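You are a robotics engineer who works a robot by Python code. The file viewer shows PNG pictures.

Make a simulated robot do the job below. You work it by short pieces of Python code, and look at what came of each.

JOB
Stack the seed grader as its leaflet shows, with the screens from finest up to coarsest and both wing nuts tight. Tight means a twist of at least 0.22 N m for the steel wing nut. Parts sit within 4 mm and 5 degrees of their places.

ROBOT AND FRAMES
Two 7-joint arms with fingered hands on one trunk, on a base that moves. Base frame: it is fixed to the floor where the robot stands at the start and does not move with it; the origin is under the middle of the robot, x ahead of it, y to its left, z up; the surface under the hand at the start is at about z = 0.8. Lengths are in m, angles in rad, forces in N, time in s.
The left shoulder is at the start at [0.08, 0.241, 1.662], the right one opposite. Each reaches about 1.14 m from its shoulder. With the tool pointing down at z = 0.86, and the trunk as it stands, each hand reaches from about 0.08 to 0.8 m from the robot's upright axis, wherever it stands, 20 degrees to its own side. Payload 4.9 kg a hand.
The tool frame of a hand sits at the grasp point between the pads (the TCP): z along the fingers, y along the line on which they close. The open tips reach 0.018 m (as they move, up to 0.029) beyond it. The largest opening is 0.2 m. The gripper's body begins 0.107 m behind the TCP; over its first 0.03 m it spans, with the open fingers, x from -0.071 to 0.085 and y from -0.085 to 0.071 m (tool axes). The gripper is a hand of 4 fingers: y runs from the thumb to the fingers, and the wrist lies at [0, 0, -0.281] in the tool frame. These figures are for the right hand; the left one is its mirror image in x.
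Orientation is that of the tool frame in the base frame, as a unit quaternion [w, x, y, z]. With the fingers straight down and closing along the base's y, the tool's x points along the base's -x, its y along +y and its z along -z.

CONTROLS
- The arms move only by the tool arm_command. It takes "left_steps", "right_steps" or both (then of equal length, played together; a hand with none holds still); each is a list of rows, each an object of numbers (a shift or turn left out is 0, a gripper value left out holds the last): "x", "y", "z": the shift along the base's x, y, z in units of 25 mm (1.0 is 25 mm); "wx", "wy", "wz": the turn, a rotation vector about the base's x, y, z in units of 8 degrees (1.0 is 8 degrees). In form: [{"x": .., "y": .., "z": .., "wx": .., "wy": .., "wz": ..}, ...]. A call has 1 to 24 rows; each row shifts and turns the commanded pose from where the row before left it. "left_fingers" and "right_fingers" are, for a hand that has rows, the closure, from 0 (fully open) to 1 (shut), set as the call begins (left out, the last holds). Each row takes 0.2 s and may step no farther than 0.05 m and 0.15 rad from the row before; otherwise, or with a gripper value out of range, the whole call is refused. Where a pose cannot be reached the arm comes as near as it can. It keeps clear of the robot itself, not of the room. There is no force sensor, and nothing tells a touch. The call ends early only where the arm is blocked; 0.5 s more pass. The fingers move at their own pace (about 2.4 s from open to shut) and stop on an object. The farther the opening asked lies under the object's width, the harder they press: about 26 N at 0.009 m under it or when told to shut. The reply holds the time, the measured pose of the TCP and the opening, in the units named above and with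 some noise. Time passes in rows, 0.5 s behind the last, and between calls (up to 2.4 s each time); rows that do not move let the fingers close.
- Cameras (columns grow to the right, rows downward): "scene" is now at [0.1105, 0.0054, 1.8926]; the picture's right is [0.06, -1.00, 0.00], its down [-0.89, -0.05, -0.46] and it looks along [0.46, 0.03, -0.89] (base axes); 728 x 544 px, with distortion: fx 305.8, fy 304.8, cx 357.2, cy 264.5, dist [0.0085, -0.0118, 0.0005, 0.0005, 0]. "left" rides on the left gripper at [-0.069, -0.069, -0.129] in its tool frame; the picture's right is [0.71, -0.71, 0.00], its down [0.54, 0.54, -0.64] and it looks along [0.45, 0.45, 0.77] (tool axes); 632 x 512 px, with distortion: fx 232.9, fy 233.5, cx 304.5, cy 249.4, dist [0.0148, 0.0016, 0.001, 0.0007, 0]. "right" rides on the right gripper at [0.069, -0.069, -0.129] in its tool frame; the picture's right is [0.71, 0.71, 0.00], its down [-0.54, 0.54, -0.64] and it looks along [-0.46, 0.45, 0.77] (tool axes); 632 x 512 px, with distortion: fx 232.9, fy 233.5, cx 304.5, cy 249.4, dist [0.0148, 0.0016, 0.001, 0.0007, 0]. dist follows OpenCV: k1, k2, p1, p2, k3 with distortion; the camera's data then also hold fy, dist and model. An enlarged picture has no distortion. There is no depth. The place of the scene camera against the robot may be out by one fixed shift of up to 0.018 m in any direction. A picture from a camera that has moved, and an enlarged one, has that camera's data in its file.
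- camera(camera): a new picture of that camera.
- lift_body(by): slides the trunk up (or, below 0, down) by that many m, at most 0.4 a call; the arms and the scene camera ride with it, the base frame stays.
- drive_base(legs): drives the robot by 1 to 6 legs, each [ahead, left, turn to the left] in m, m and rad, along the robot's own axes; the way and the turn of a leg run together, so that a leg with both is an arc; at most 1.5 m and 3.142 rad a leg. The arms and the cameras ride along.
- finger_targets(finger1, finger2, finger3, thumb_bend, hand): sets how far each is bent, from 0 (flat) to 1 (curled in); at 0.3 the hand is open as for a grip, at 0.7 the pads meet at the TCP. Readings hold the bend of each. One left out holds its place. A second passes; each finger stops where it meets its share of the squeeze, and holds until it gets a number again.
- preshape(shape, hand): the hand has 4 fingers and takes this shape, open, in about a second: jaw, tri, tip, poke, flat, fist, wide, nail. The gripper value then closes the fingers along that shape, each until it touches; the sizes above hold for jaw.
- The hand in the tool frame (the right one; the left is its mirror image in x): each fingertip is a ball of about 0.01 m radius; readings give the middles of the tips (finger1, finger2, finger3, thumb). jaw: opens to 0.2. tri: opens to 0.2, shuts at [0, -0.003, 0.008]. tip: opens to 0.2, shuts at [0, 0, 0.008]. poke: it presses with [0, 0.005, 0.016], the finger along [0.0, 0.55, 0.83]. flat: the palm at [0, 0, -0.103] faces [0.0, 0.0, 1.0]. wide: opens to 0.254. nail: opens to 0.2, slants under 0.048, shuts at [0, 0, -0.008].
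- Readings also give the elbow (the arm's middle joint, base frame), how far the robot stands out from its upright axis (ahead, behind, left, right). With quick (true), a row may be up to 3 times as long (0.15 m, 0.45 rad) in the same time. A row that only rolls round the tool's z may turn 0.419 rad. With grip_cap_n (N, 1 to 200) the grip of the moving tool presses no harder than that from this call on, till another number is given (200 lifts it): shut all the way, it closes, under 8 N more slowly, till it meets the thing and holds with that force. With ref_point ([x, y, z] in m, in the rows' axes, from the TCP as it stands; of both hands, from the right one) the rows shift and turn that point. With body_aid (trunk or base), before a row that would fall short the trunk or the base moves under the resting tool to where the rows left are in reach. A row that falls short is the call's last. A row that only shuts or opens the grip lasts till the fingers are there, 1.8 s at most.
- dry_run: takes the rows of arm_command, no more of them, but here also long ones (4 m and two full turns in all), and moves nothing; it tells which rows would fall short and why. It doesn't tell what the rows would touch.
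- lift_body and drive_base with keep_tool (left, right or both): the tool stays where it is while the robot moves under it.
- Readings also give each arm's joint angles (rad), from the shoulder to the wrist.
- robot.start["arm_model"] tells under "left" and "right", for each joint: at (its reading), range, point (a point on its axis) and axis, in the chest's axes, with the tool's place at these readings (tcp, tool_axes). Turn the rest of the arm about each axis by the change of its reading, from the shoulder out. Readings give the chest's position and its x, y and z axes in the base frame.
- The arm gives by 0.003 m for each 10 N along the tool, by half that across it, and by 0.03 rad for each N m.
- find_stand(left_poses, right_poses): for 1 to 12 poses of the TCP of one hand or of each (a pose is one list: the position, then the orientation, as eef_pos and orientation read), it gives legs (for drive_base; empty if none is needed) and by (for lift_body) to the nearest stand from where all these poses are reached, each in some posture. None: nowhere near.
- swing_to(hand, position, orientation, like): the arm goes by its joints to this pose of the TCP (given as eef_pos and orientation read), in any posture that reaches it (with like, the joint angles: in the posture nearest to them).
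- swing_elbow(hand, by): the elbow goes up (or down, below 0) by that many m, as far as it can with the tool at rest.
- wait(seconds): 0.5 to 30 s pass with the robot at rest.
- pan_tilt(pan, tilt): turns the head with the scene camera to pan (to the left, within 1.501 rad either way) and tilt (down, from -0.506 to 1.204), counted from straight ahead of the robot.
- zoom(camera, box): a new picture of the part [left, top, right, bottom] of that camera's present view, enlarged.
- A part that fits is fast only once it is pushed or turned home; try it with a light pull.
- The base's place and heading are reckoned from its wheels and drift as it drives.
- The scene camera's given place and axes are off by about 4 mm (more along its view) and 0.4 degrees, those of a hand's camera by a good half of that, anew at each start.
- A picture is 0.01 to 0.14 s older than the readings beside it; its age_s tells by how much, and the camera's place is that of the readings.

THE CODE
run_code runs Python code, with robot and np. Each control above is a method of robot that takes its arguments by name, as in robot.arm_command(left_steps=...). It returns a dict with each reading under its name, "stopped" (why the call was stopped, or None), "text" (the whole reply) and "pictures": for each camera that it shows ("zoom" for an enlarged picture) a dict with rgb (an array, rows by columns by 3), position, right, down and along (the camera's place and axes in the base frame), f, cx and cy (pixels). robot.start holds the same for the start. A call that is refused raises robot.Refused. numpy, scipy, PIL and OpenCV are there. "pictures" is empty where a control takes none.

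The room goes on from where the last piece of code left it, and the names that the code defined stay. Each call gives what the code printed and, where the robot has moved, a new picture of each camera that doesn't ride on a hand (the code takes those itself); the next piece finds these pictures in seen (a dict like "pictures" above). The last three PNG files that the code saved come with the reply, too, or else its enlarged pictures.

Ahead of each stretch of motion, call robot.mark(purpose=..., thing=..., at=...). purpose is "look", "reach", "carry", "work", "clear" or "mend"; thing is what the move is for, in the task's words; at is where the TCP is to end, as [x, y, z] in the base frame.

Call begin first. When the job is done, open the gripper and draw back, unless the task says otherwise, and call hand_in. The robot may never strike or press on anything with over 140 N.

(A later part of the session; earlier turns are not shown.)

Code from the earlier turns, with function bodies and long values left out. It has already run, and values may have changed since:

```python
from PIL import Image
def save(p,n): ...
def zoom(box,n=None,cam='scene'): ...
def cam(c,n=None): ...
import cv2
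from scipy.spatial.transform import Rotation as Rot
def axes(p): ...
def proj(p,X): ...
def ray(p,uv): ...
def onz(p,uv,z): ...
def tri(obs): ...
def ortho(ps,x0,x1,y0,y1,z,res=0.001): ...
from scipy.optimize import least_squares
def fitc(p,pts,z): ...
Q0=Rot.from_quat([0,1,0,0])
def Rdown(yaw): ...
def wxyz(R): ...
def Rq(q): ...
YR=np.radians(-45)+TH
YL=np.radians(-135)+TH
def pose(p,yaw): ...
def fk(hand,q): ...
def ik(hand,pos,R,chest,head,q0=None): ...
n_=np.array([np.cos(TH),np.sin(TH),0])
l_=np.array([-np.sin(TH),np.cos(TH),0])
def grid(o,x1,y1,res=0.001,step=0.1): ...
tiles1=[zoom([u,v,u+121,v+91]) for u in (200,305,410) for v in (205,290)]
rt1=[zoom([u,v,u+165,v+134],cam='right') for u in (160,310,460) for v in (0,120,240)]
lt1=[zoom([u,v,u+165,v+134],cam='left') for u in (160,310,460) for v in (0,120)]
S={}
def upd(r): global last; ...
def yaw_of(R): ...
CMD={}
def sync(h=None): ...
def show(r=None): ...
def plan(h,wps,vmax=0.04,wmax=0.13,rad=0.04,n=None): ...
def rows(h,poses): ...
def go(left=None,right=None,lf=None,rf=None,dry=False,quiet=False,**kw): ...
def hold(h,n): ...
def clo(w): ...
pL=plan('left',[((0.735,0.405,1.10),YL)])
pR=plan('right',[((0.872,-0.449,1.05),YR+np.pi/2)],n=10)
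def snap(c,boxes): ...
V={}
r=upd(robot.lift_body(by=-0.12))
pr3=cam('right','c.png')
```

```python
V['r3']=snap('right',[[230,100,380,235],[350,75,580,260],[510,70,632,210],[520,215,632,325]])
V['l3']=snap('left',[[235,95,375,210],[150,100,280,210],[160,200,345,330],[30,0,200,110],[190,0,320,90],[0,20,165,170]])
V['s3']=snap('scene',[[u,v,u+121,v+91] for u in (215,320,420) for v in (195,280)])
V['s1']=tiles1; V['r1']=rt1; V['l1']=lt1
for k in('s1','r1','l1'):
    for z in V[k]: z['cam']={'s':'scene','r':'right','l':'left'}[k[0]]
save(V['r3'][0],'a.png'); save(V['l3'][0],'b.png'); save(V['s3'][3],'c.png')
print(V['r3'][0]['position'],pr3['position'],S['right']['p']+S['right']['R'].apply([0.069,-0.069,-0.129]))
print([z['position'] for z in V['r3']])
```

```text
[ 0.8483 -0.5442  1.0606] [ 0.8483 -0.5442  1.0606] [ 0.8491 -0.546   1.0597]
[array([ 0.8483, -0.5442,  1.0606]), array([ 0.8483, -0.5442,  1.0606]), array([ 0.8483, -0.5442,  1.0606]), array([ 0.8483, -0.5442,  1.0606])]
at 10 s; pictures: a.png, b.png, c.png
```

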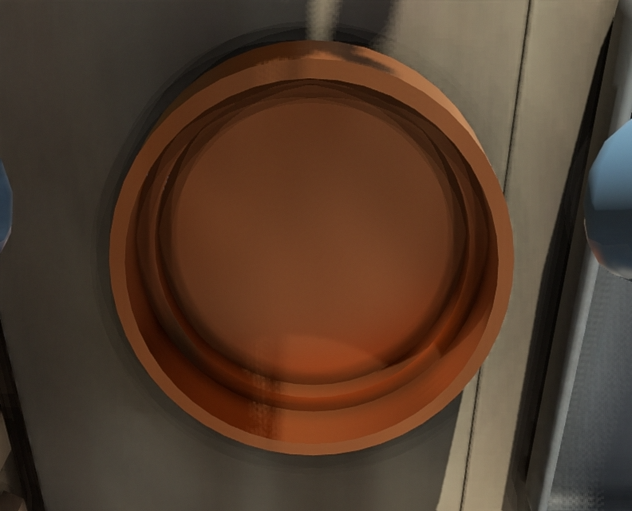

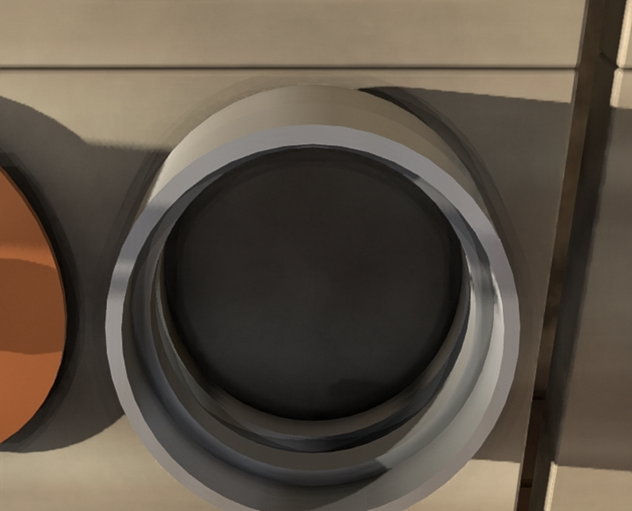

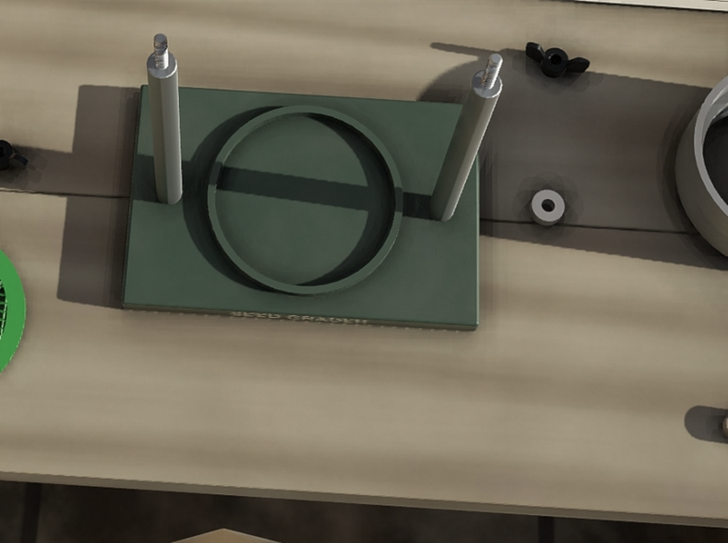

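```python
from scipy import ndimage as ndi
CAL={c:np.zeros(6) for c in('scene','left','right')}
def cor(p,cal=None):
    c=(cal or CAL)[p['cam']]; A=axes(p); q=dict(p)
    q['position']=np.asarray(p['position'])+c[:3]@A
    A2=Rot.from_rotvec(c[3:]@A).apply(A); q['right'],q['down'],q['along']=A2
    return q
def samp(p,P):
    uv=proj(p,P); h,w=p['rgb'].shape[:2]
    if '_f' not in p: p['_f']=cv2.GaussianBlur(np.sqrt(p['rgb'].astype(np.float32)+8),(0,0),0.8)
    ok=(uv[...,0]>2)&(uv[...,0]<w-3)&(uv[...,1]>2)&(uv[...,1]<h-3)&(((P-p['position'])@axes(p)[2])>0)
    sh=uv.shape[:-1]; uv=uv.reshape(-1,2)
    v=np.stack([ndi.map_coordinates(p['_f'][...,k],[uv[:,1],uv[:,0]],order=1,mode='nearest') for k in range(3)],-1).reshape(sh+(3,))
    return v,ok
def findc(p0,c,z,rs,span=0.008,win=0.0012,n=90,arc=None,dr=0.0015):
    """find concentric circles radii rs near c at height z; returns centre, list of edge pixel sets"""
    p=cor(p0); res=0.00025; R=max(rs)+span+dr+0.003
    g=np.arange(-R,R,res); X,Y=np.meshgrid(c[0]+g,c[1]+g,indexing='ij')
    v,ok=samp(p,np.stack([X,Y,np.full_like(X,z)],-1)); p0['_f']=p['_f']
    if ok.mean()<0.25: return None
    gx=ndi.gaussian_filter(v,(1.2,1.2,0),order=(1,0,0))*ok[...,None]; gy=ndi.gaussian_filter(v,(1.2,1.2,0),order=(0,1,0))*ok[...,None]
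    th=np.linspace(0,2*np.pi,n,endpoint=False) if arc is None else np.linspace(arc[0],arc[1],n); cs,sn=np.cos(th),np.sin(th)
    o=np.arange(-span,span+1e-9,0.0005); OX,OY=np.meshgrid(o,o,indexing='ij'); best=(-1,)
    for d in np.arange(-dr,dr+1e-9,0.0005):
        sc=0
        for r in rs:
            I=np.round((OX[...,None]+(r+d)*cs+R)/res).astype(int); J=np.round((OY[...,None]+(r+d)*sn+R)/res).astype(int)
            G=np.linalg.norm(gx[I,J]*cs[:,None]+gy[I,J]*sn[:,None],axis=-1); sc=sc+np.minimum(G,0.35).mean(-1)
        k=np.unravel_index(sc.argmax(),sc.shape)
        if sc[k]>best[0]: best=(sc[k],c[0]+OX[k],c[1]+OY[k],d)
    _,cx,cy,d=best; out=[]
    for r in rs:
        t=np.arange(-win,win+1e-9,0.00005); rr=r+d+t
        I=(cx-c[0]+rr[None]*cs[:,None]+R)/res; J=(cy-c[1]+rr[None]*sn[:,None]+R)/res
        G=np.stack([ndi.map_coordinates(gx[...,k],[I,J],order=2)*cs[:,None]+ndi.map_coordinates(gy[...,k],[I,J],order=2)*sn[:,None] for k in range(3)],-1)
        G=np.linalg.norm(G,axis=-1); k=G.argmax(1); good=(k>0)&(k<len(t)-1)&(G.max(1)>0.08)
        P=np.c_[cx+rr[k]*cs,cy+rr[k]*sn,np.full(n,z)]
        good&=samp(p,P)[1]
        out.append(proj(p,P[good]))
    return np.array([cx,cy]),d,best[0],out
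def rfit(p,pts,z,r=None):
    P=onz(cor(p),pts,z)[:,:2]; c,r0,_=fitc(cor(p),pts,z)
    f=lambda a:(np.linalg.norm(P-a[:2],axis=1)-(a[2] if r is None else r))*1000
    s=least_squares(f,np.r_[c,r0],loss='cauchy',f_scale=0.25); e=f(s.x)
    return s.x,np.mean(abs(e)<0.4)
C={'pan':[0.872,-0.449,0.825],'B':[0.735,0.405,0.848],'A':[0.89,0.325,0.848],'C':[0.572,-0.25,0.848],
   'blue':[0.585,0.374,0.802],'green':[0.566,0.207,0.802],'yellow':[1.035,0.345,0.802],'purple':[1.0,0.163,0.802],'red':[0.874,0.183,0.802],
   'torn':[0.568,-0.41,0.802],'white':[0.432,-0.39,0.802],'lid':[0.707,0.282,0.812],'base':[0.598,0.003,0.822]}
RS={k:[0.0475] for k in C}
for k in('pan','A','B','C'): RS[k]=[0.053,0.049]
RS['lid']=[0.053]; RS['base']=[0.053,0.049]
CAL['scene'][:3]=axes(V['s3'][0])@np.array([-0.014,0.001,0])
def bestview(vs,P):
    b=None
    for z in vs:
        uv=proj(cor(z),np.array(P)); h,w=z['rgb'].shape[:2]; m=min(uv[0],w-uv[0],uv[1],h-uv[1])/z['f']
        if m>0 and (b is None or m>b[0]): b=(m,z)
    return b and b[1]
OBS=[]
for vk in V:
    for k,c in C.items():
        z=bestview(V[vk],c)
        if z is None: continue
        f=findc(z,c,c[2],RS[k],span=0.009)
        if f is None or len(f[3][0])<25: continue
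        a,q=rfit(z,f[3][0],c[2]); print(vk,k,a,'score %.2f'%(f[2]/len(RS[k])),len(f[3][0]),round(q,2))
        OBS.append((vk,k,z,f[3],f[2]/len(RS[k]),q))
```

```text
r2 pan [ 0.8673 -0.4499  0.0543] score 0.34 89 0.93
r2 yellow [1.0413 0.347  0.0487] score 0.17 37 0.51
r2 purple [1.0043 0.1667 0.0491] score 0.20 46 0.57
r2 torn [ 0.5674 -0.4092  0.0495] score 0.25 65 0.74
r2 white [ 0.4272 -0.3894  0.0487] score 0.18 48 1.0
l2 B [0.7417 0.4031 0.0534] score 0.32 90 0.98
l2 A [0.8973 0.3196 0.0533] score 0.30 81 0.96
l2 blue [0.5913 0.373  0.0476] score 0.22 57 1.0
l2 green [0.5716 0.2068 0.0477] score 0.25 63 1.0
l2 yellow [1.0411 0.3431 0.0476] score 0.35 66 0.83
l2 purple [1.0047 0.1612 0.0476] score 0.27 71 0.89
l2 red [0.8789 0.1824 0.0475] score 0.34 90 0.99
l2 lid [0.7151 0.2817 0.0528] score 0.28 72 0.94
l2 base [0.6024 0.0056 0.0526] score 0.13 43 1.0
s2 pan [ 0.866  -0.4543  0.0532] score 0.30 86 0.98
s2 B [0.7375 0.4074 0.0538] score 0.19 54 0.94
s2 A [0.8937 0.3238 0.0537] score 0.30 74 0.99
s2 C [ 0.5744 -0.2574  0.0533] score 0.30 88 0.97
s2 blue [0.5846 0.3757 0.0483] score 0.35 89 0.9
s2 green [0.5648 0.2083 0.0481] score 0.34 85 0.87
s2 yellow [1.0402 0.3467 0.0481] score 0.34 83 0.92
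s2 purple [1.0013 0.1627 0.0488] score 0.31 72 0.69
s2 red [0.875  0.1841 0.048 ] score 0.31 89 0.92
s2 torn [ 0.5672 -0.412   0.0476] score 0.35 88 0.92
s2 white [ 0.4311 -0.393   0.0477] score 0.35 90 1.0
s2 lid [0.7092 0.2826 0.0535] score 0.34 88 0.81
s2 base [0.5948 0.0029 0.0532] score 0.29 90 0.87
r3 pan [ 0.869  -0.4487  0.0549] score 0.33 87 0.94
r3 C [ 0.5682 -0.2426  0.0554] score 0.16 47 1.0
r3 torn [ 0.5667 -0.4082  0.0488] score 0.18 43 0.86
l3 B [0.7422 0.4019 0.0533] score 0.27 73 1.0
l3 A [0.8974 0.3187 0.0532] score 0.24 65 0.95
l3 green [0.5722 0.2059 0.0476] score 0.18 47 1.0
l3 yellow [1.0396 0.3423 0.0473] score 0.32 84 0.82
l3 purple [1.0038 0.1611 0.0473] score 0.16 42 0.98
l3 red [0.8786 0.1821 0.0473] score 0.33 90 1.0
l3 lid [0.7153 0.2812 0.0525] score 0.28 71 0.77
s3 pan [ 0.8662 -0.4557  0.0532] score 0.27 77 0.92
s3 B [0.7381 0.407  0.054 ] score 0.17 46 1.0
s3 A [0.8945 0.3232 0.0538] score 0.26 65 0.95
s3 C [ 0.5745 -0.2586  0.0533] score 0.29 87 0.97
s3 blue [0.5847 0.3751 0.0485] score 0.35 90 0.84
s3 green [0.5648 0.2074 0.0482] score 0.35 87 0.86
s3 yellow [1.041  0.3461 0.0482] score 0.35 84 0.93
s3 purple [1.0028 0.1617 0.0481] score 0.32 89 0.96
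s3 red [0.8754 0.1831 0.048 ] score 0.32 90 0.97
s3 torn [ 0.5669 -0.4128  0.0478] score 0.31 56 0.77
s3 white [ 0.4309 -0.3941  0.0477] score 0.35 90 1.0
s3 lid [0.7093 0.2819 0.0536] score 0.28 76 0.71
s3 base [0.5947 0.0021 0.0532] score 0.29 88 0.89
s1 pan [ 0.8661 -0.4543  0.0533] score 0.27 78 0.95
s1 B [0.7375 0.4075 0.0538] score 0.20 55 0.96
s1 A [0.8938 0.3239 0.0537] score 0.30 71 1.0
s1 C [ 0.5745 -0.2574  0.0533] score 0.29 89 0.96
s1 blue [0.5847 0.3758 0.0483] score 0.35 90 0.87
s1 green [0.5648 0.2087 0.0483] score 0.24 59 0.97
s1 yellow [1.0403 0.3467 0.0481] score 0.35 90 0.9
s1 purple [1.0024 0.1627 0.048 ] score 0.32 88 0.89
s1 red [0.8751 0.184  0.0479] score 0.24 66 0.97
s1 torn [ 0.5668 -0.412   0.048 ] score 0.30 60 0.77
s1 white [ 0.4312 -0.393   0.0477] score 0.33 84 0.98
s1 lid [0.7094 0.2826 0.0535] score 0.34 87 0.83
s1 base [0.5949 0.0029 0.0532] score 0.30 90 0.88
r1 pan [ 0.8716 -0.4518  0.0543] score 0.31 88 0.93
r1 A [0.8972 0.3203 0.0544] score 0.07 32 0.44
r1 C [ 0.575  -0.2491  0.0546] score 0.16 44 0.95
r1 red [0.8664 0.1918 0.0493] score 0.08 28 0.61
r1 torn [ 0.5694 -0.4116  0.0489] score 0.17 43 0.86
r1 lid [0.7145 0.291  0.0541] score 0.23 59 0.81
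r1 base [0.599  0.0071 0.0536] score 0.16 52 0.77
l1 B [0.7335 0.4016 0.0532] score 0.17 47 0.85
l1 blue [0.5868 0.3722 0.0474] score 0.14 37 0.78
l1 lid [0.7117 0.2814 0.0526] score 0.18 43 0.86
at 10 s; pictures: none, as the robot has not moved
```

```python
GOOD=[o for o in OBS if o[4]>0.12 and o[5]>0.76]
def classof(k): return 'ring' if k in('A','B','C') else ('scr' if k in('blue','green','yellow','purple','red','torn','white') else k)
def BA(obs,C,Z,Rr,verbose=True,extra=None):
    names=sorted({o[1] for o in obs}); cls=sorted({classof(k) for k in names}); vks=sorted({o[0] for o in obs}); cams=['scene','left','right']
    x0=np.r_[np.concatenate([CAL[c] for c in cams]),np.concatenate([C[k][:2] for k in names]),[Z[c] for c in cls],[Rr[c] for c in cls],np.zeros(6*len(vks)),0.004]
    pre=[]
    for o in obs:
        A=axes(o[2]); pre.append([(ray(o[2],e)@A.T) if len(e)>3 else None for e in o[3]]+[A])
    def un(x):
        i=18; cal={c:x[6*j:6*j+6] for j,c in enumerate(cams)}
        cen={k:x[i+2*j:i+2*j+2] for j,k in enumerate(names)}; i+=2*len(names)
        zz=dict(zip(cls,x[i:i+len(cls)])); i+=len(cls); rr=dict(zip(cls,x[i:i+len(cls)])); i+=len(cls)
        vn={k:x[i+6*j:i+6*j+6] for j,k in enumerate(vks)}
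        return cal,cen,zz,rr,vn,x[-1]
    def f(x,det=False):
        cal,cen,zz,rr,vn,wall=un(x); out=[]
        for o,pp in zip(obs,pre):
            A=pp[-1]; c=cal[o[2]['cam']]+vn[o[0]]; pos=o[2]['position']+c[:3]@A; A2=Rot.from_rotvec(c[3:]@A).apply(A); cl=classof(o[1])
            for j,d in enumerate(pp[:-1]):
                if d is None: continue
                d=d@A2; P=pos+d*((zz[cl]-pos[2])/d[:,2])[:,None]
                e=(np.linalg.norm(P[:,:2]-cen[o[1]],axis=1)-(rr[cl]-j*wall))*1000
                if det: print(o[0],o[1],j,'%.2f %.2f'%(np.median(e),np.median(abs(e)))); continue
                e=np.sign(e)*np.sqrt(np.log1p((e/0.4)**2))*0.4
                out.append(e/0.8)
        out.append(cal['scene']/np.r_[[0.012]*3,[0.007]*3])
        for c in('left','right'): out.append(cal[c]/np.r_[[0.0025]*3,[0.004]*3])
        for k in vks: out.append(vn[k]/np.r_[[0.0005]*3,[0.0012]*3])
        return np.concatenate(out)
    s=least_squares(f,x0,x_scale=0.001)
    cal,cen,zz,rr,vn,wall=un(s.x)
    if verbose:
        print('cal',cal); print('z',zz,'r',rr,'wall',wall); print(cen); print({k:np.round(v*1000,1) for k,v in vn.items()}); print('cost',s.cost)
    return cal,cen,zz,rr,vn
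Z={'ring':0.848,'scr':0.802,'pan':0.825,'lid':0.812,'base':0.822}; Rr={'ring':0.053,'scr':0.0475,'pan':0.053,'lid':0.053,'base':0.053}
cal,cen,zz_,rr_,vn=BA(GOOD,C,Z,Rr)
```

```text
cal {'scene': array([-0.0088,  0.0089,  0.0009, -0.0007,  0.0093, -0.0013]), 'left': array([-0.0022, -0.0012, -0.0044, -0.003 ,  0.0005,  0.0018]), 'right': array([ 0.0031, -0.0018,  0.0016,  0.0002, -0.003 , -0.003 ])}
z {'base': np.float64(0.8216784718293422), 'lid': np.float64(0.8124810922055895), 'pan': np.float64(0.8317640834057917), 'ring': np.float64(0.8538435636414939), 'scr': np.float64(0.8047166448254849)} r {'base': np.float64(0.05295063797715801), 'lid': np.float64(0.05302759154422125), 'pan': np.float64(0.05292893328601631), 'ring': np.float64(0.05292066106657718), 'scr': np.float64(0.04758850697172542)} wall 0.004129892026502977
{'A': array([0.8922, 0.3185]), 'B': array([0.738 , 0.4015]), 'C': array([ 0.5769, -0.2559]), 'base': array([0.599 , 0.0018]), 'blue': array([0.5885, 0.3714]), 'green': array([0.5687, 0.2057]), 'lid': array([0.7126, 0.2792]), 'pan': array([ 0.8656, -0.4525]), 'purple': array([1.0019, 0.159 ]), 'red': array([0.8759, 0.1806]), 'torn': array([ 0.5703, -0.4118]), 'white': array([ 0.4348, -0.3925]), 'yellow': array([1.0389, 0.3409])}
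{'l1': array([-0.1,  0. , -0. , -0.2, -0.1, -0.1]), 'l2': array([-0.4, -0.1,  0.6,  0.4, -0.3, -0.4]), 'l3': array([ 0.4,  0.1, -0.7, -0.5,  0.5,  0.6]), 'r1': array([ 0.1,  0.1,  0.4,  0.2, -0.1,  0.3]), 'r2': array([-0.1, -0.1,  0.3, -0.1, -1.2, -0.6]), 'r3': array([ 0.1, -0. , -0.6, -0.1,  0.9,  0. ]), 's1': array([-0.1,  0.1,  0. ,  0.1,  0.1, -0. ]), 's2': array([-0.1,  0.1,  0. ,  0.1,  0.1,  0. ]), 's3': array([ 0.2, -0.2, -0.1, -0.1,  0. , -0. ])}
cost 162.30231007879965
at 10 s; pictures: none, as the robot has not moved
```

```python
CAL.update({k:v.copy() for k,v in cal.items()}); Z.update(zz_); Rr.update(rr_)
for k in cen: C[k]=[cen[k][0],cen[k][1],Z[classof(k)]]
p=cor(V['s3'][3])
bl=onz(p,(168,197),0.812); br=onz(p,(441,213),0.812); print(bl,br,np.linalg.norm(bl-br),(bl+br)/2)
for nm,uv,b in(('Ltop',(160,38),bl),('Lsh',(162,64),bl),('Rtop',(495,58),br),('Rsh',(487,88),br)):
    zs=np.arange(0.95,1.1,0.0005); e=[np.linalg.norm(onz(p,uv,z)[:2]-b[:2]) for z in zs]; print(nm,zs[np.argmin(e)],min(e))
print(onz(p,[(143,86),(123,303),(478,324)],0.812))
def draw(p,polys,name=None,col=(255,0,0),im=None):
    im=p['rgb'].copy() if im is None else im; q=cor(p)
    for P in polys:
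        uv=proj(q,np.array(P)); cv2.polylines(im,[np.round(uv*16).astype(np.int32)],False,col,1,cv2.LINE_AA,4)
    if name: Image.fromarray(im).save(name)
    return im
def circ(c,r,R=None,n=72):
    t=np.linspace(0,2*np.pi,n+1); P=np.c_[r*np.cos(t),r*np.sin(t),0*t]
    return np.array(c)+(P if R is None else R.apply(P))
zh=snap('scene',[[150,190,270,310]])[0]
s=S['left']; T=lambda v:s['p']+s['R'].apply(v)
draw(zh,[circ(T([0,0,-0.13]),0.068,s['R']),[T([-0.068*.707,0.068*.707,0.02]),T([-0.068*.707,0.068*.707,-0.19])],[T([0.068*.707,-0.068*.707,0.02]),T([0.068*.707,-0.068*.707,-0.19])],[T([0,0,0]),T([0,0,-0.281])]],'a.png')
zh=snap('scene',[[455,120,560,240]])[0]
s=S['right']
draw(zh,[circ(T([0,0,-0.13]),0.068,s['R']),[T([-0.068*.707,0.068*.707,0.02]),T([-0.068*.707,0.068*.707,-0.19])],[T([-0.068*.707,-0.068*.707,0.02]),T([-0.068*.707,-0.068*.707,-0.19])],[T([0,0,0]),T([0,0,-0.281])]],'b.png')
```

```text
[0.6123 0.0751 0.812 ] [ 0.5826 -0.0709  0.812 ] 0.1489316460513979 [0.5975 0.0021 0.812 ]
Ltop 1.031999999999991 0.0006763463582199556
Lsh 1.0019999999999942 0.0008992080786002272
Rtop 1.030499999999991 0.0013639678293203541
Rsh 0.9959999999999949 0.00011095855968739493
[[ 0.6786  0.0807  0.812 ]
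 [ 0.5576  0.1062  0.812 ]
 [ 0.5202 -0.0783  0.812 ]]
at 10 s; pictures: a.png, b.png
```

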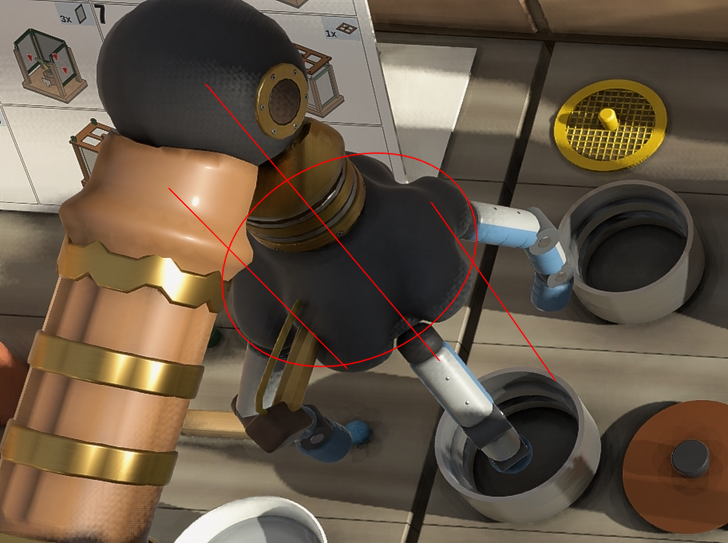

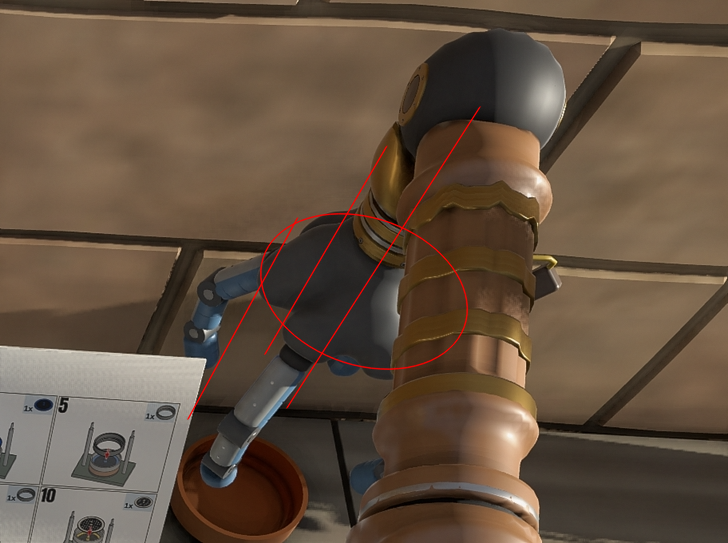

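```python
def mv(h,wps,f=None,**kw):
    sync(h); pk={k:kw.pop(k) for k in('vmax','wmax','n') if k in kw}; ex=kw.pop('extra',0)
    P=plan(h,wps,**pk); P+= [P[-1]]*ex
    return go(**{h:P,('lf' if h=='left' else 'rf'):f},**kw)
robot.mark(purpose='reach',thing='pan',at=[0.8656,-0.4525,0.832])
px,py=C['pan'][:2]
mv('right',[((px,py,0.89),YR+np.pi/2),((px,py,0.832),None)],f=clo(0.121),vmax=0.025)
print(S['right']['tips'])
p=cam('right','a.png'); p['cam']='right'; V['r4']=[p]+snap('right',[[170,130,440,350]])
z=V['r4'][1]; f=findc(z,C['pan'],C['pan'][2],RS['pan'],span=0.005); print(f[:3],rfit(z,f[3][0],C['pan'][2]),rfit(z,f[3][1],C['pan'][2]))
draw(z,[circ(C['pan'],0.053)],'b.png');
```

```text
t 11.5 stopped None chest [0.2022, 0.1048, 1.5429]
left [0.7325 0.4043 0.9824] yaw -146.6 tilt [-0.003 -0.005] w 0.1351 err [ 0.2  0.  -0.4] q [1.819, 0.517, -1.772, 2.103, 0.548, -1.932, -0.59] el [0.3527, 0.538, 1.1488]
right [ 0.8661 -0.4521  0.8312] yaw 33.5 tilt [0. 0.] w 0.1205 err [ 0.5  0.4 -0.8] q [0.302, 0.642, -0.129, 0.803, 0.079, -1.438, -2.564] el [0.4923, -0.2863, 1.2079]
[[ 0.07   -0.0005  0.0082]
 [-0.0001  0.0706  0.0081]
 [-0.0703  0.0002  0.0079]
 [-0.0004 -0.0702  0.0079]]
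(array([ 0.8661, -0.453 ]), np.float64(0.0), np.float64(0.6627827061078614)) (array([ 0.8662, -0.4531,  0.053 ]), np.float64(0.9310344827586207)) (array([ 0.8662, -0.4532,  0.0489]), np.float64(0.9886363636363636))
at 11 s; pictures: scene, a.png, b.png
```

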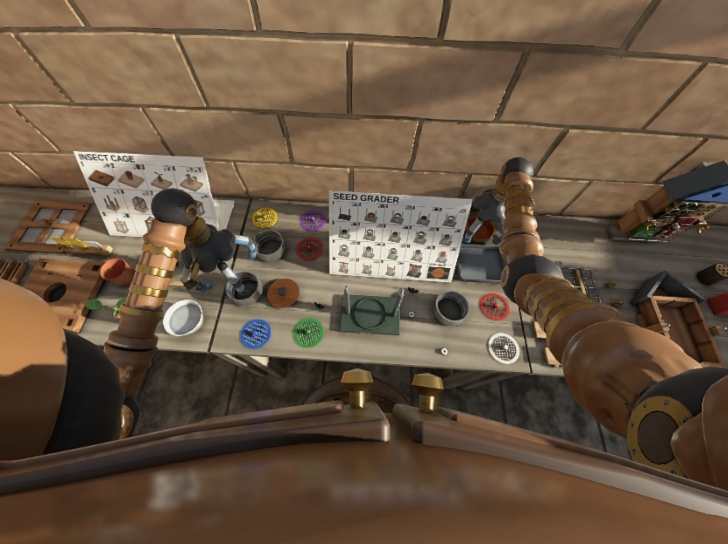

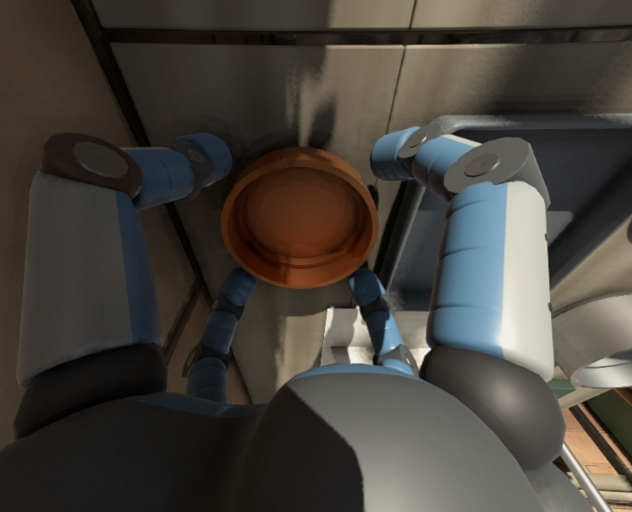

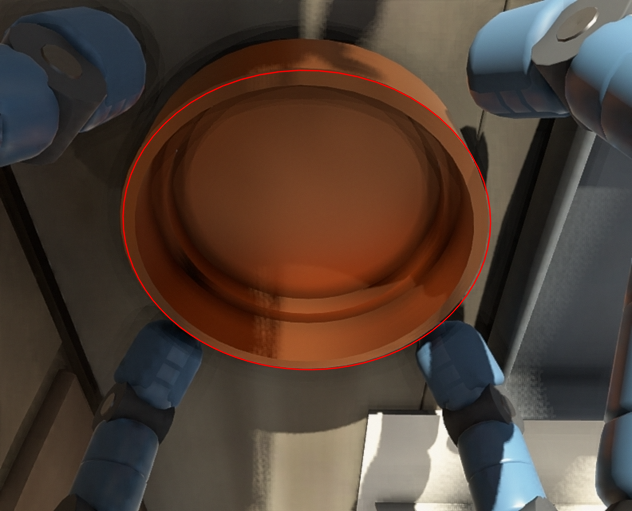

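```python
OBS2=list(GOOD)+[('r4','pan',z,f[3],0.3,1)]
robot.mark(purpose='reach',thing='pan',at=[0.8656,-0.4525,0.832])
go(right=hold('right',2),rf=clo(0.09),grip_cap_n=16)
print(S['right']['tips'])
def fit3(p0,pts,rs,c0):
    """3D circle (centre + tilt) from edge sets with known radii"""
    p=cor(p0); ds=[ray(p,e) for e in pts]; o=p['position']
    def g(a):
        nrm=np.array([a[3],a[4],1.]); nrm/=np.linalg.norm(nrm); out=[]
        for d,r in zip(ds,rs):
            P=o+d*(((a[:3]-o)@nrm)/(d@nrm))[:,None]; out.append((np.linalg.norm(P-a[:3],axis=1)-r)*1000)
        return np.concatenate(out)
    s=least_squares(g,np.r_[c0,0,0],loss='cauchy',f_scale=0.15,x_scale=[.001,.001,.001,.01,.01]); return s.x,np.mean(abs(g(s.x))<0.3)
def inhand(h,dz,rs,name=None,span=0.005):
    z=snap(h,[[170,120,440,340]])[0]; s=S[h]; c=s['p']+[0,0,dz]
    f=findc(z,c,c[2],rs,span=span); a,q=fit3(z,f[3],rs,np.r_[f[0],c[2]])
    if name: draw(z,[circ(a[:3],rs[0])],name)
    print('in hand: centre',a[:3],'rel',np.round((a[:3]-s['p'])*1000,1),'tilt',a[3:],'q',round(q,2))
    return a,z
a,z=inhand('right',0.0,[0.053,0.0489],'a.png')
```

```text
t 12.6 stopped None chest [0.2023, 0.1047, 1.5429]
left [0.7325 0.4043 0.9823] yaw -146.6 tilt [-0.003 -0.005] w 0.1351 err [ 0.2  0.  -0.5] q [1.817, 0.517, -1.772, 2.103, 0.548, -1.932, -0.59] el [0.3527, 0.538, 1.1488]
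right [ 0.8659 -0.4522  0.8307] yaw 33.5 tilt [0. 0.] w 0.1022 err [ 0.3  0.3 -1.3] q [0.302, 0.641, -0.129, 0.805, 0.079, -1.436, -2.564] el [0.4934, -0.2888, 1.2075]
[[ 0.0602  0.0004  0.0082]
 [ 0.      0.0606  0.0078]
 [-0.0596  0.0005  0.0085]
 [ 0.0006 -0.0606  0.0082]]
in hand: centre [ 0.8653 -0.4529  0.8316] rel [-0.6 -0.7  0.9] tilt [ 0.001  -0.0026] q 0.93
at 13 s; pictures: scene, a.png
```

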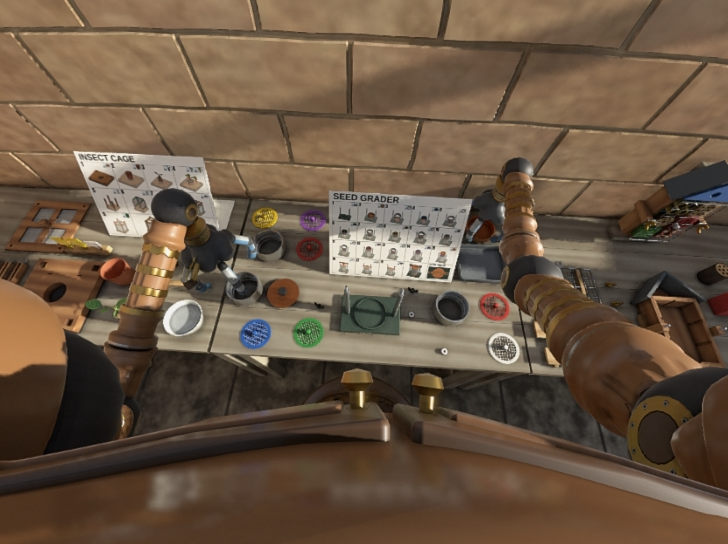

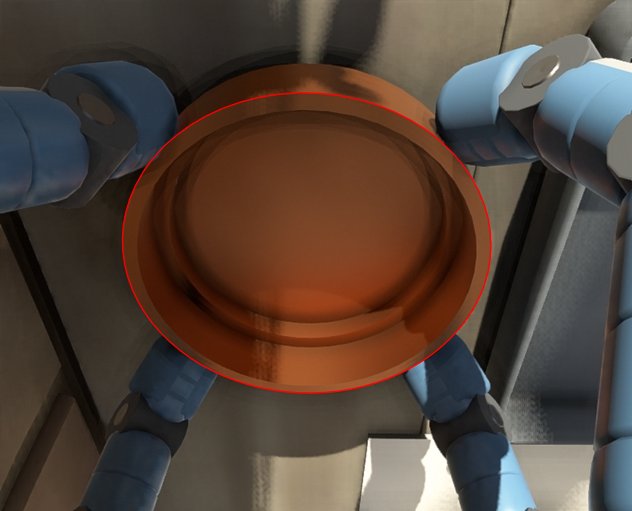

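```python
def uv2(u,v,z): return u*n_+v*l_+np.array([0,0,z])
def to_uv(p): return np.array([np.dot(p[:2],n_[:2]),np.dot(p[:2],l_[:2])])
bx,by=C['base'][:2]
sync('right')
wp=[((px,py,0.89),None),(uv2(0.80,-0.27,1.0),None),(uv2(0.66,-0.2,1.07),YR+0.9),(uv2(0.60,-0.03,1.09),YR+0.25),((bx,by,1.085),YR)]
P=plan('right',wp); print(len(P)); go(right=P,dry=True)
```

```text
21
21 every row is in reach
right fingertips at the last pose, as now bent (base frame): [[0.566, 0.052, 1.078], [0.649, 0.036, 1.078], [0.633, -0.048, 1.078], [0.55, -0.031, 1.078]]
at 13 s; pictures: scene
```

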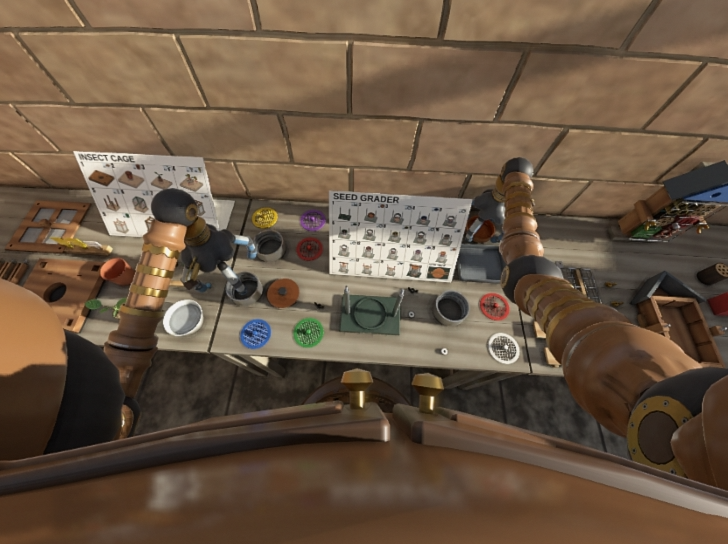

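```python
robot.mark(purpose='carry',thing='pan',at=[bx,by,0.843])
go(right=P)
p=cam('right','a.png')
V['r5']=snap('right',[[200,60,420,240],[170,120,440,340]])
save(V['r5'][0],'b.png')
a,z=inhand('right',0.0,[0.053,0.0489])
```

```text
t 18.5 stopped None chest [0.2018, 0.1037, 1.5427]
left [0.7329 0.4048 0.981 ] yaw -146.6 tilt [-0.003 -0.005] w 0.1351 err [ 0.6  0.5 -1.8] q [1.815, 0.517, -1.772, 2.103, 0.548, -1.934, -0.588] el [0.3542, 0.5386, 1.1506]
right [0.5996 0.004  1.0874] yaw -56.2 tilt [-0.001 -0.002] w 0.1022 err [0.6 2.2 2.4] q [0.618, 1.044, -1.78, 2.279, 1.035, -1.766, 0.874] el [0.519, -0.3986, 1.3098]
in hand: centre [0.5981 0.0047 1.0864] rel [-1.5  0.7 -1. ] tilt [ 0.0009 -0.0007] q 0.93
at 19 s; pictures: scene, a.png, b.png
```

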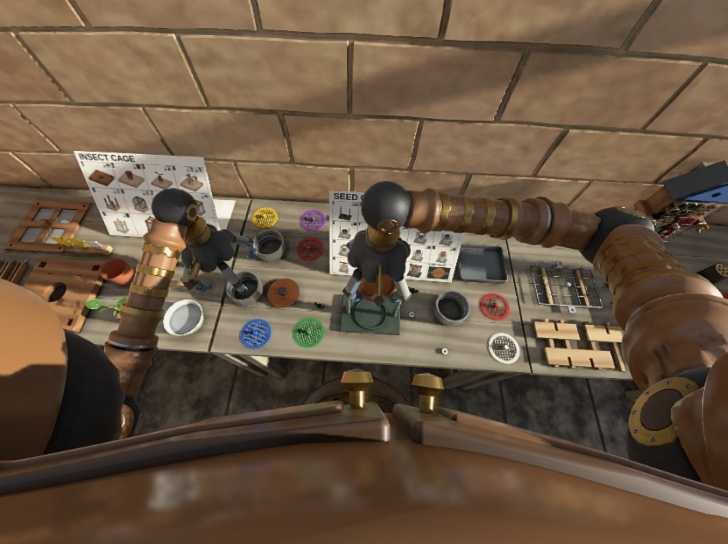

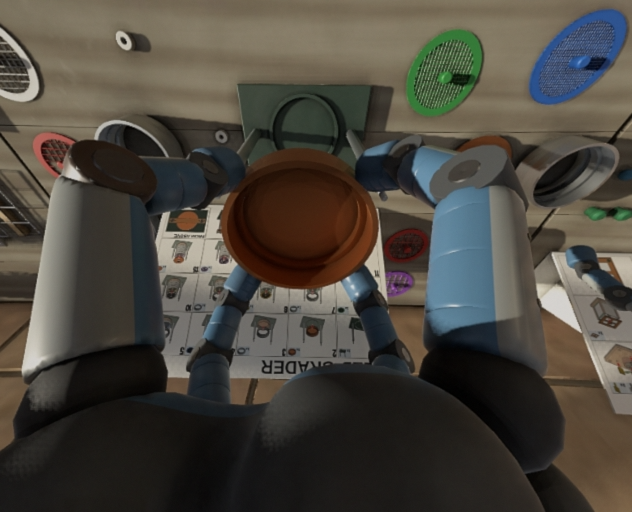

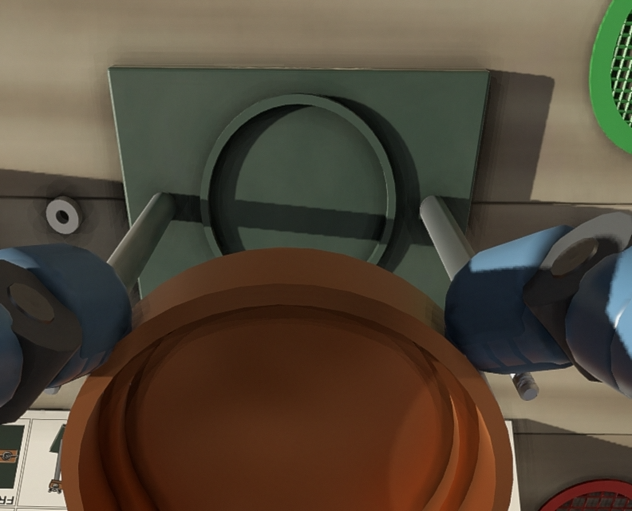

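```python
V['r5']+=snap('right',[[385,15,505,130],[510,0,632,115],[370,215,450,305]])
RS={k:[0.0475] for k in C}
for k in('pan','A','B','C','base'): RS[k]=[0.053,0.0489]
RS['lid']=[0.053]
def addobs(vk,keys,span=0.005):
    for k in keys:
        c=C[k]; z=bestview(V[vk],c)
        if z is None: continue
        f=findc(z,c,c[2],RS[k],span=span)
        if f is None or len(f[3][0])<25: continue
        a,q=rfit(z,f[3][0],c[2]); print(vk,k,a,np.round((a[:2]-c[:2])*1000,1),'score %.2f'%(f[2]/len(RS[k])),len(f[3][0]),round(q,2))
        if q>0.76: OBS2.append((vk,k,z,f[3],0.3,q))
addobs('r5',['base','green','blue','red'])
def rerun():
    cal,cen,zz_,rr_,vn=BA(OBS2,C,Z,Rr)
    CAL.update({k:v.copy() for k,v in cal.items()}); Z.update(zz_); Rr.update(rr_)
    for k in cen: C[k]=[cen[k][0],cen[k][1],Z[classof(k)]]
rerun()
a,z=inhand('right',0.0,[0.053,0.0489])
```

```text
r5 base [0.5979 0.005  0.0529] [-1.1  3.2] score 0.24 67 0.96
r5 green [0.5683 0.2088 0.048 ] [-0.4  3.1] score 0.35 87 0.75
r5 blue [0.5886 0.3747 0.0486] [0.1 3.3] score 0.33 90 0.58
r5 red [0.8757 0.1834 0.0476] [-0.2  2.8] score 0.24 90 0.92
cal {'scene': array([-0.0091,  0.0086,  0.0019, -0.0004,  0.0089, -0.0026]), 'left': array([-0.0021, -0.0011, -0.0041, -0.0033,  0.0014,  0.0007]), 'right': array([ 0.0022, -0.0002,  0.0027,  0.0002, -0.0025, -0.005 ])}
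z {'base': np.float64(0.8218977877108842), 'lid': np.float64(0.8127208221017556), 'pan': np.float64(0.8321519368697374), 'ring': np.float64(0.8540277113057996), 'scr': np.float64(0.8049459265315679)} r {'base': np.float64(0.052905413450961024), 'lid': np.float64(0.052986277051183764), 'pan': np.float64(0.05289590590349489), 'ring': np.float64(0.05288442573571308), 'scr': np.float64(0.04755186330978922)} wall 0.004129243918486832
{'A': array([0.8925, 0.3192]), 'B': array([0.7382, 0.4018]), 'C': array([ 0.5783, -0.2552]), 'base': array([0.5999, 0.0022]), 'blue': array([0.5889, 0.3715]), 'green': array([0.5693, 0.2059]), 'lid': array([0.713 , 0.2796]), 'pan': array([ 0.867 , -0.4513]), 'purple': array([1.0024, 0.1599]), 'red': array([0.8764, 0.1813]), 'torn': array([ 0.5719, -0.4111]), 'white': array([ 0.4365, -0.392 ]), 'yellow': array([1.0391, 0.3417])}
{'l1': array([-0.2,  0.1,  0.1, -0.4, -0.3, -0.1]), 'l2': array([-0.3, -0.2,  0.5,  0.5, -0.2, -0.4]), 'l3': array([ 0.5,  0.1, -0.7, -0.4,  0.6,  0.5]), 'r1': array([0.8, 0.1, 0.5, 0.1, 0.5, 1.1]), 'r2': array([-0.2, -0.3,  0.1,  0.3, -1.3, -0.1]), 'r3': array([-0.1, -0.3, -0.9, -0.1,  1. ,  0.5]), 'r4': array([ 0.3,  0.2,  0.3, -0. ,  0.3,  0. ]), 'r5': array([-0.6,  0.3,  0.2, -0.3, -0.7, -1.9]), 's1': array([-0.1,  0.2,  0. ,  0. ,  0.1, -0. ]), 's2': array([-0.1,  0.1,  0.1,  0.1,  0.1,  0. ]), 's3': array([ 0.2, -0.2, -0.1, -0.1,  0. , -0. ])}
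cost 179.65932527466836
in hand: centre [0.5998 0.0035 1.0865] rel [ 0.2 -0.5 -0.9] tilt [0.0016 0.0002] q 0.92
at 19 s; pictures: 144_zoom.png, 145_zoom.png, 146_zoom.png
```

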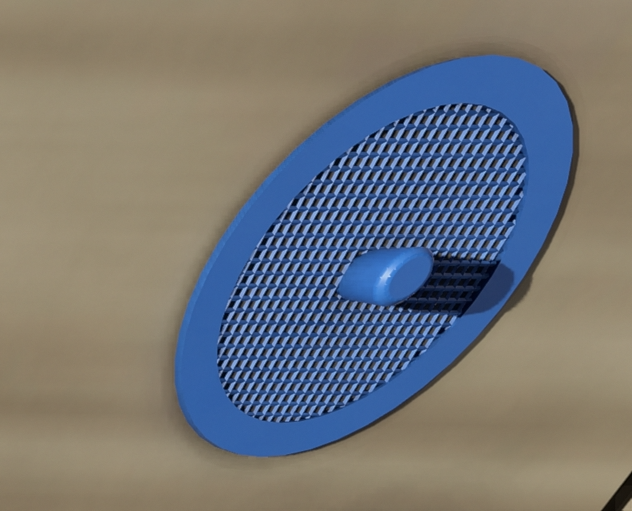

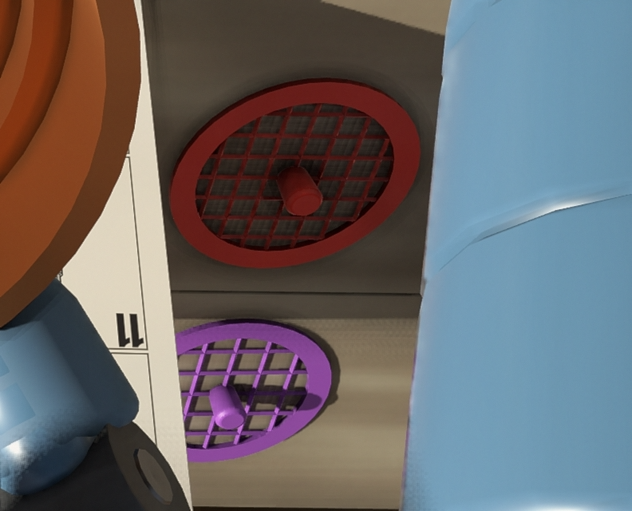

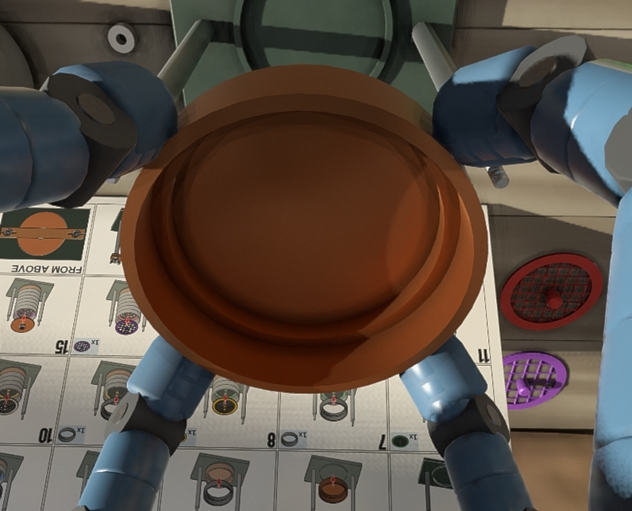

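```python
bx,by=C['base'][:2]
mv('right',[((bx,by+0.0005,0.885),YR)],vmax=0.025)
a,z=inhand('right',0.0,[0.053,0.0489])
z2=snap('right',[[170,80,440,300]])[0]
f=findc(z2,C['base'],C['base'][2],RS['base'],span=0.004); print(f[:3],rfit(z2,f[3][0],C['base'][2],0.0529))
draw(z2,[circ(C['base'],0.053)],'a.png')
zs=snap('scene',[[320,220,440,340]])[0]; save(zs,'b.png')
```

```text
t 20.9 stopped None chest [0.2015, 0.1035, 1.5422]
left [0.733  0.4049 0.981 ] yaw -146.6 tilt [-0.003 -0.005] w 0.1351 err [ 0.7  0.6 -1.8] q [1.815, 0.517, -1.768, 2.103, 0.548, -1.934, -0.59] el [0.3511, 0.5405, 1.149]
right [0.5996 0.0006 0.8821] yaw -56.8 tilt [ 0.004 -0.002] w 0.1022 err [-0.3 -2.1 -2.9] q [0.668, 0.916, -2.107, 1.96, 0.754, -1.428, 0.761] el [0.4753, -0.3862, 1.249]
in hand: centre [0.5979 0.0002 0.8822] rel [-1.7 -0.4  0.1] tilt [-0.0021  0.0017] q 0.94
(array([0.5989, 0.0022]), np.float64(0.0005), np.float64(0.28957376097136184)) (array([0.5981, 0.0025, 0.0535]), np.float64(0.6086956521739131))
at 21 s; pictures: scene, a.png, b.png
```

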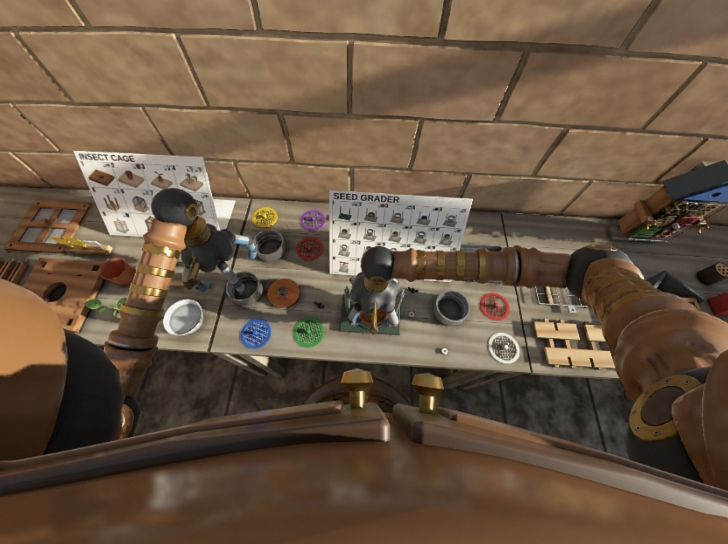

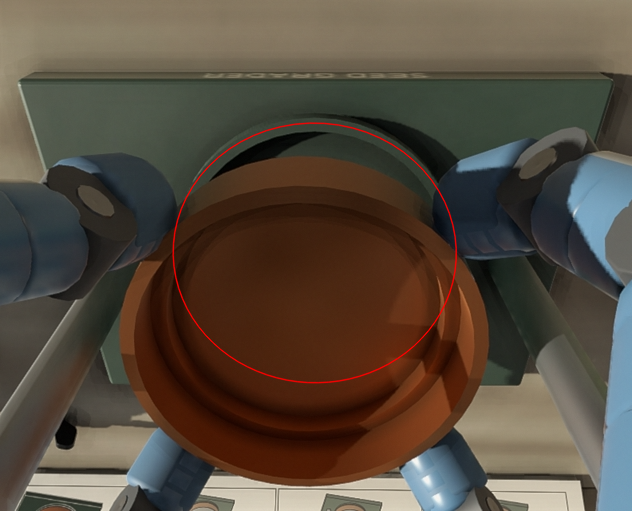

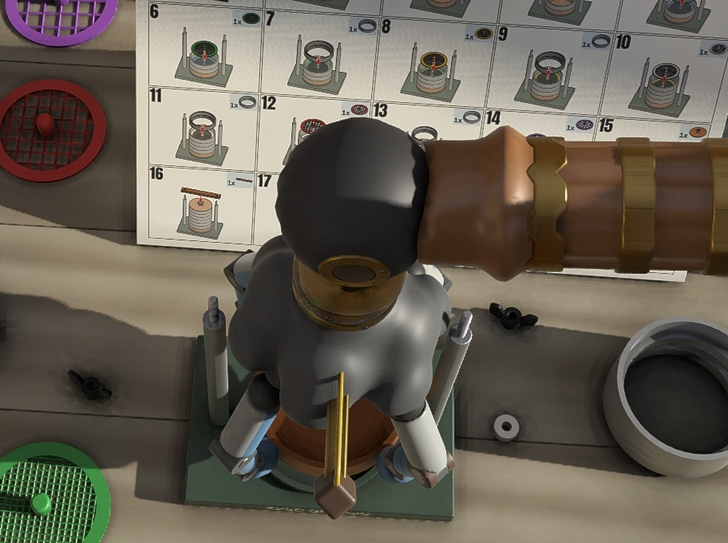

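```python
def mv(h,wps,f=None,**kw):
    pk={k:kw.pop(k) for k in('vmax','wmax','n') if k in kw}; ex=kw.pop('extra',0)
    P=plan(h,wps,**pk); P+= [P[-1]]*ex
    return go(**{h:P,('lf' if h=='left' else 'rf'):f},**kw)
sync('right')
t=S['right']['p']+[0.0002,0.0023,0]
mv('right',[((t[0],t[1],0.862),YR),((t[0],t[1],0.8425),YR)],vmax=0.011)
a,z=inhand('right',0.0,[0.053,0.0489],'a.png')
```

```text
t 22.4 stopped None chest [0.2018, 0.1049, 1.5407]
left [0.733  0.4049 0.981 ] yaw -146.6 tilt [-0.003 -0.005] w 0.1351 err [ 0.7  0.6 -1.8] q [1.813, 0.517, -1.766, 2.105, 0.55, -1.937, -0.588] el [0.3531, 0.5377, 1.1485]
right [0.5994 0.0045 0.8434] yaw -56.5 tilt [0. 0.] w 0.1022 err [-0.4  1.6  0.9] q [0.651, 0.888, -2.136, 1.878, 0.731, -1.361, 0.738] el [0.4715, -0.3751, 1.2412]
in hand: centre [0.5992 0.0027 0.8453] rel [-0.2 -1.8  1.9] tilt [ 0.0013 -0.0003] q 0.96
at 22 s; pictures: scene, a.png
```

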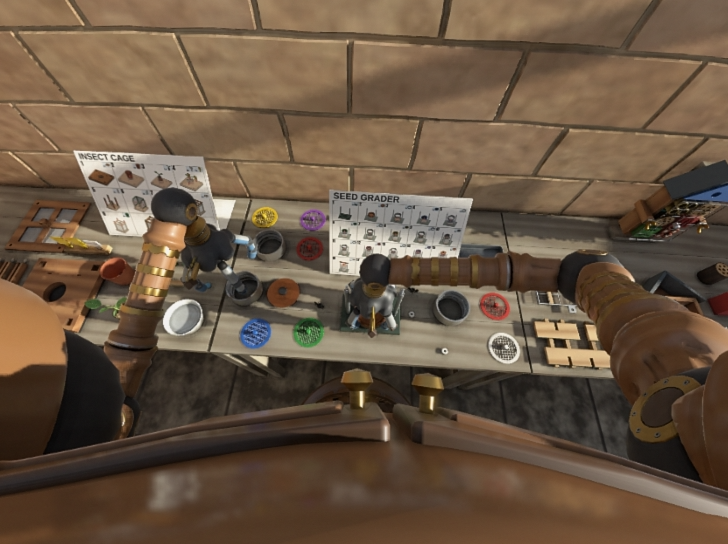

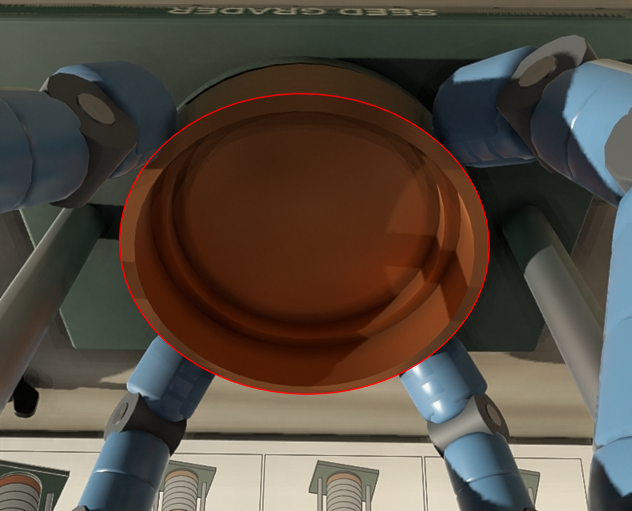

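```python
robot.mark(purpose='clear',thing='pan',at=[0.578,-0.255,0.94])
go(right=hold('right',1),rf=clo(0.126),quiet=True)
Bx,By=C['B'][:2]; Cx,Cy=C['C'][:2]
t=CMD['right'][0]
pR=plan('right',[((t[0],t[1],0.965),None),(t*[1,1,0]-0.16*l_+[0,0,0.975],None),((Cx,Cy,0.94),None)])
sync('left')
pL=plan('left',[((Bx,By,0.91),YL),((Bx,By,0.854),None)],vmax=0.02)
robot.mark(purpose='reach',thing='first ring',at=[Bx,By,0.854])
go(pL,pR,lf=clo(0.126))
a,z=inhand('left',0.0,[0.053,0.0489],'a.png')
V['s6']=snap('scene',[[320,270,420,345]]); z=V['s6'][0]
f=findc(z,C['base'],0.844,RS['base'],span=0.004); print(f[:3],rfit(z,f[3][0],0.844))
draw(z,[circ([bx,by,0.844],0.053)],'b.png');
```

```text
t 27.6 stopped None chest [0.1998, 0.1039, 1.5416]
left [0.7383 0.4006 0.8544] yaw -146.0 tilt [0.003 0.009] w 0.1257 err [ 0.1 -1.2  0.4] q [1.667, 0.78, -2.035, 1.855, 0.674, -1.47, -0.342] el [0.391, 0.6193, 1.2087]
right [ 0.5779 -0.2533  0.9404] yaw -56.5 tilt [0.001 0.002] w 0.1246 err [-0.4  1.9  0.4] q [1.19, 1.26, -2.234, 2.15, 0.913, -1.237, 0.394] el [0.3313, -0.5539, 1.3792]
in hand: centre [0.737  0.4015 0.8543] rel [-1.3  0.9 -0.1] tilt [0.0016 0.0008] q 0.96
(array([0.6004, 0.0027]), np.float64(0.0), np.float64(0.673990345154563)) (array([0.6003, 0.003 , 0.053 ]), np.float64(0.9540229885057471))
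at 28 s; pictures: scene, a.png, b.png
```

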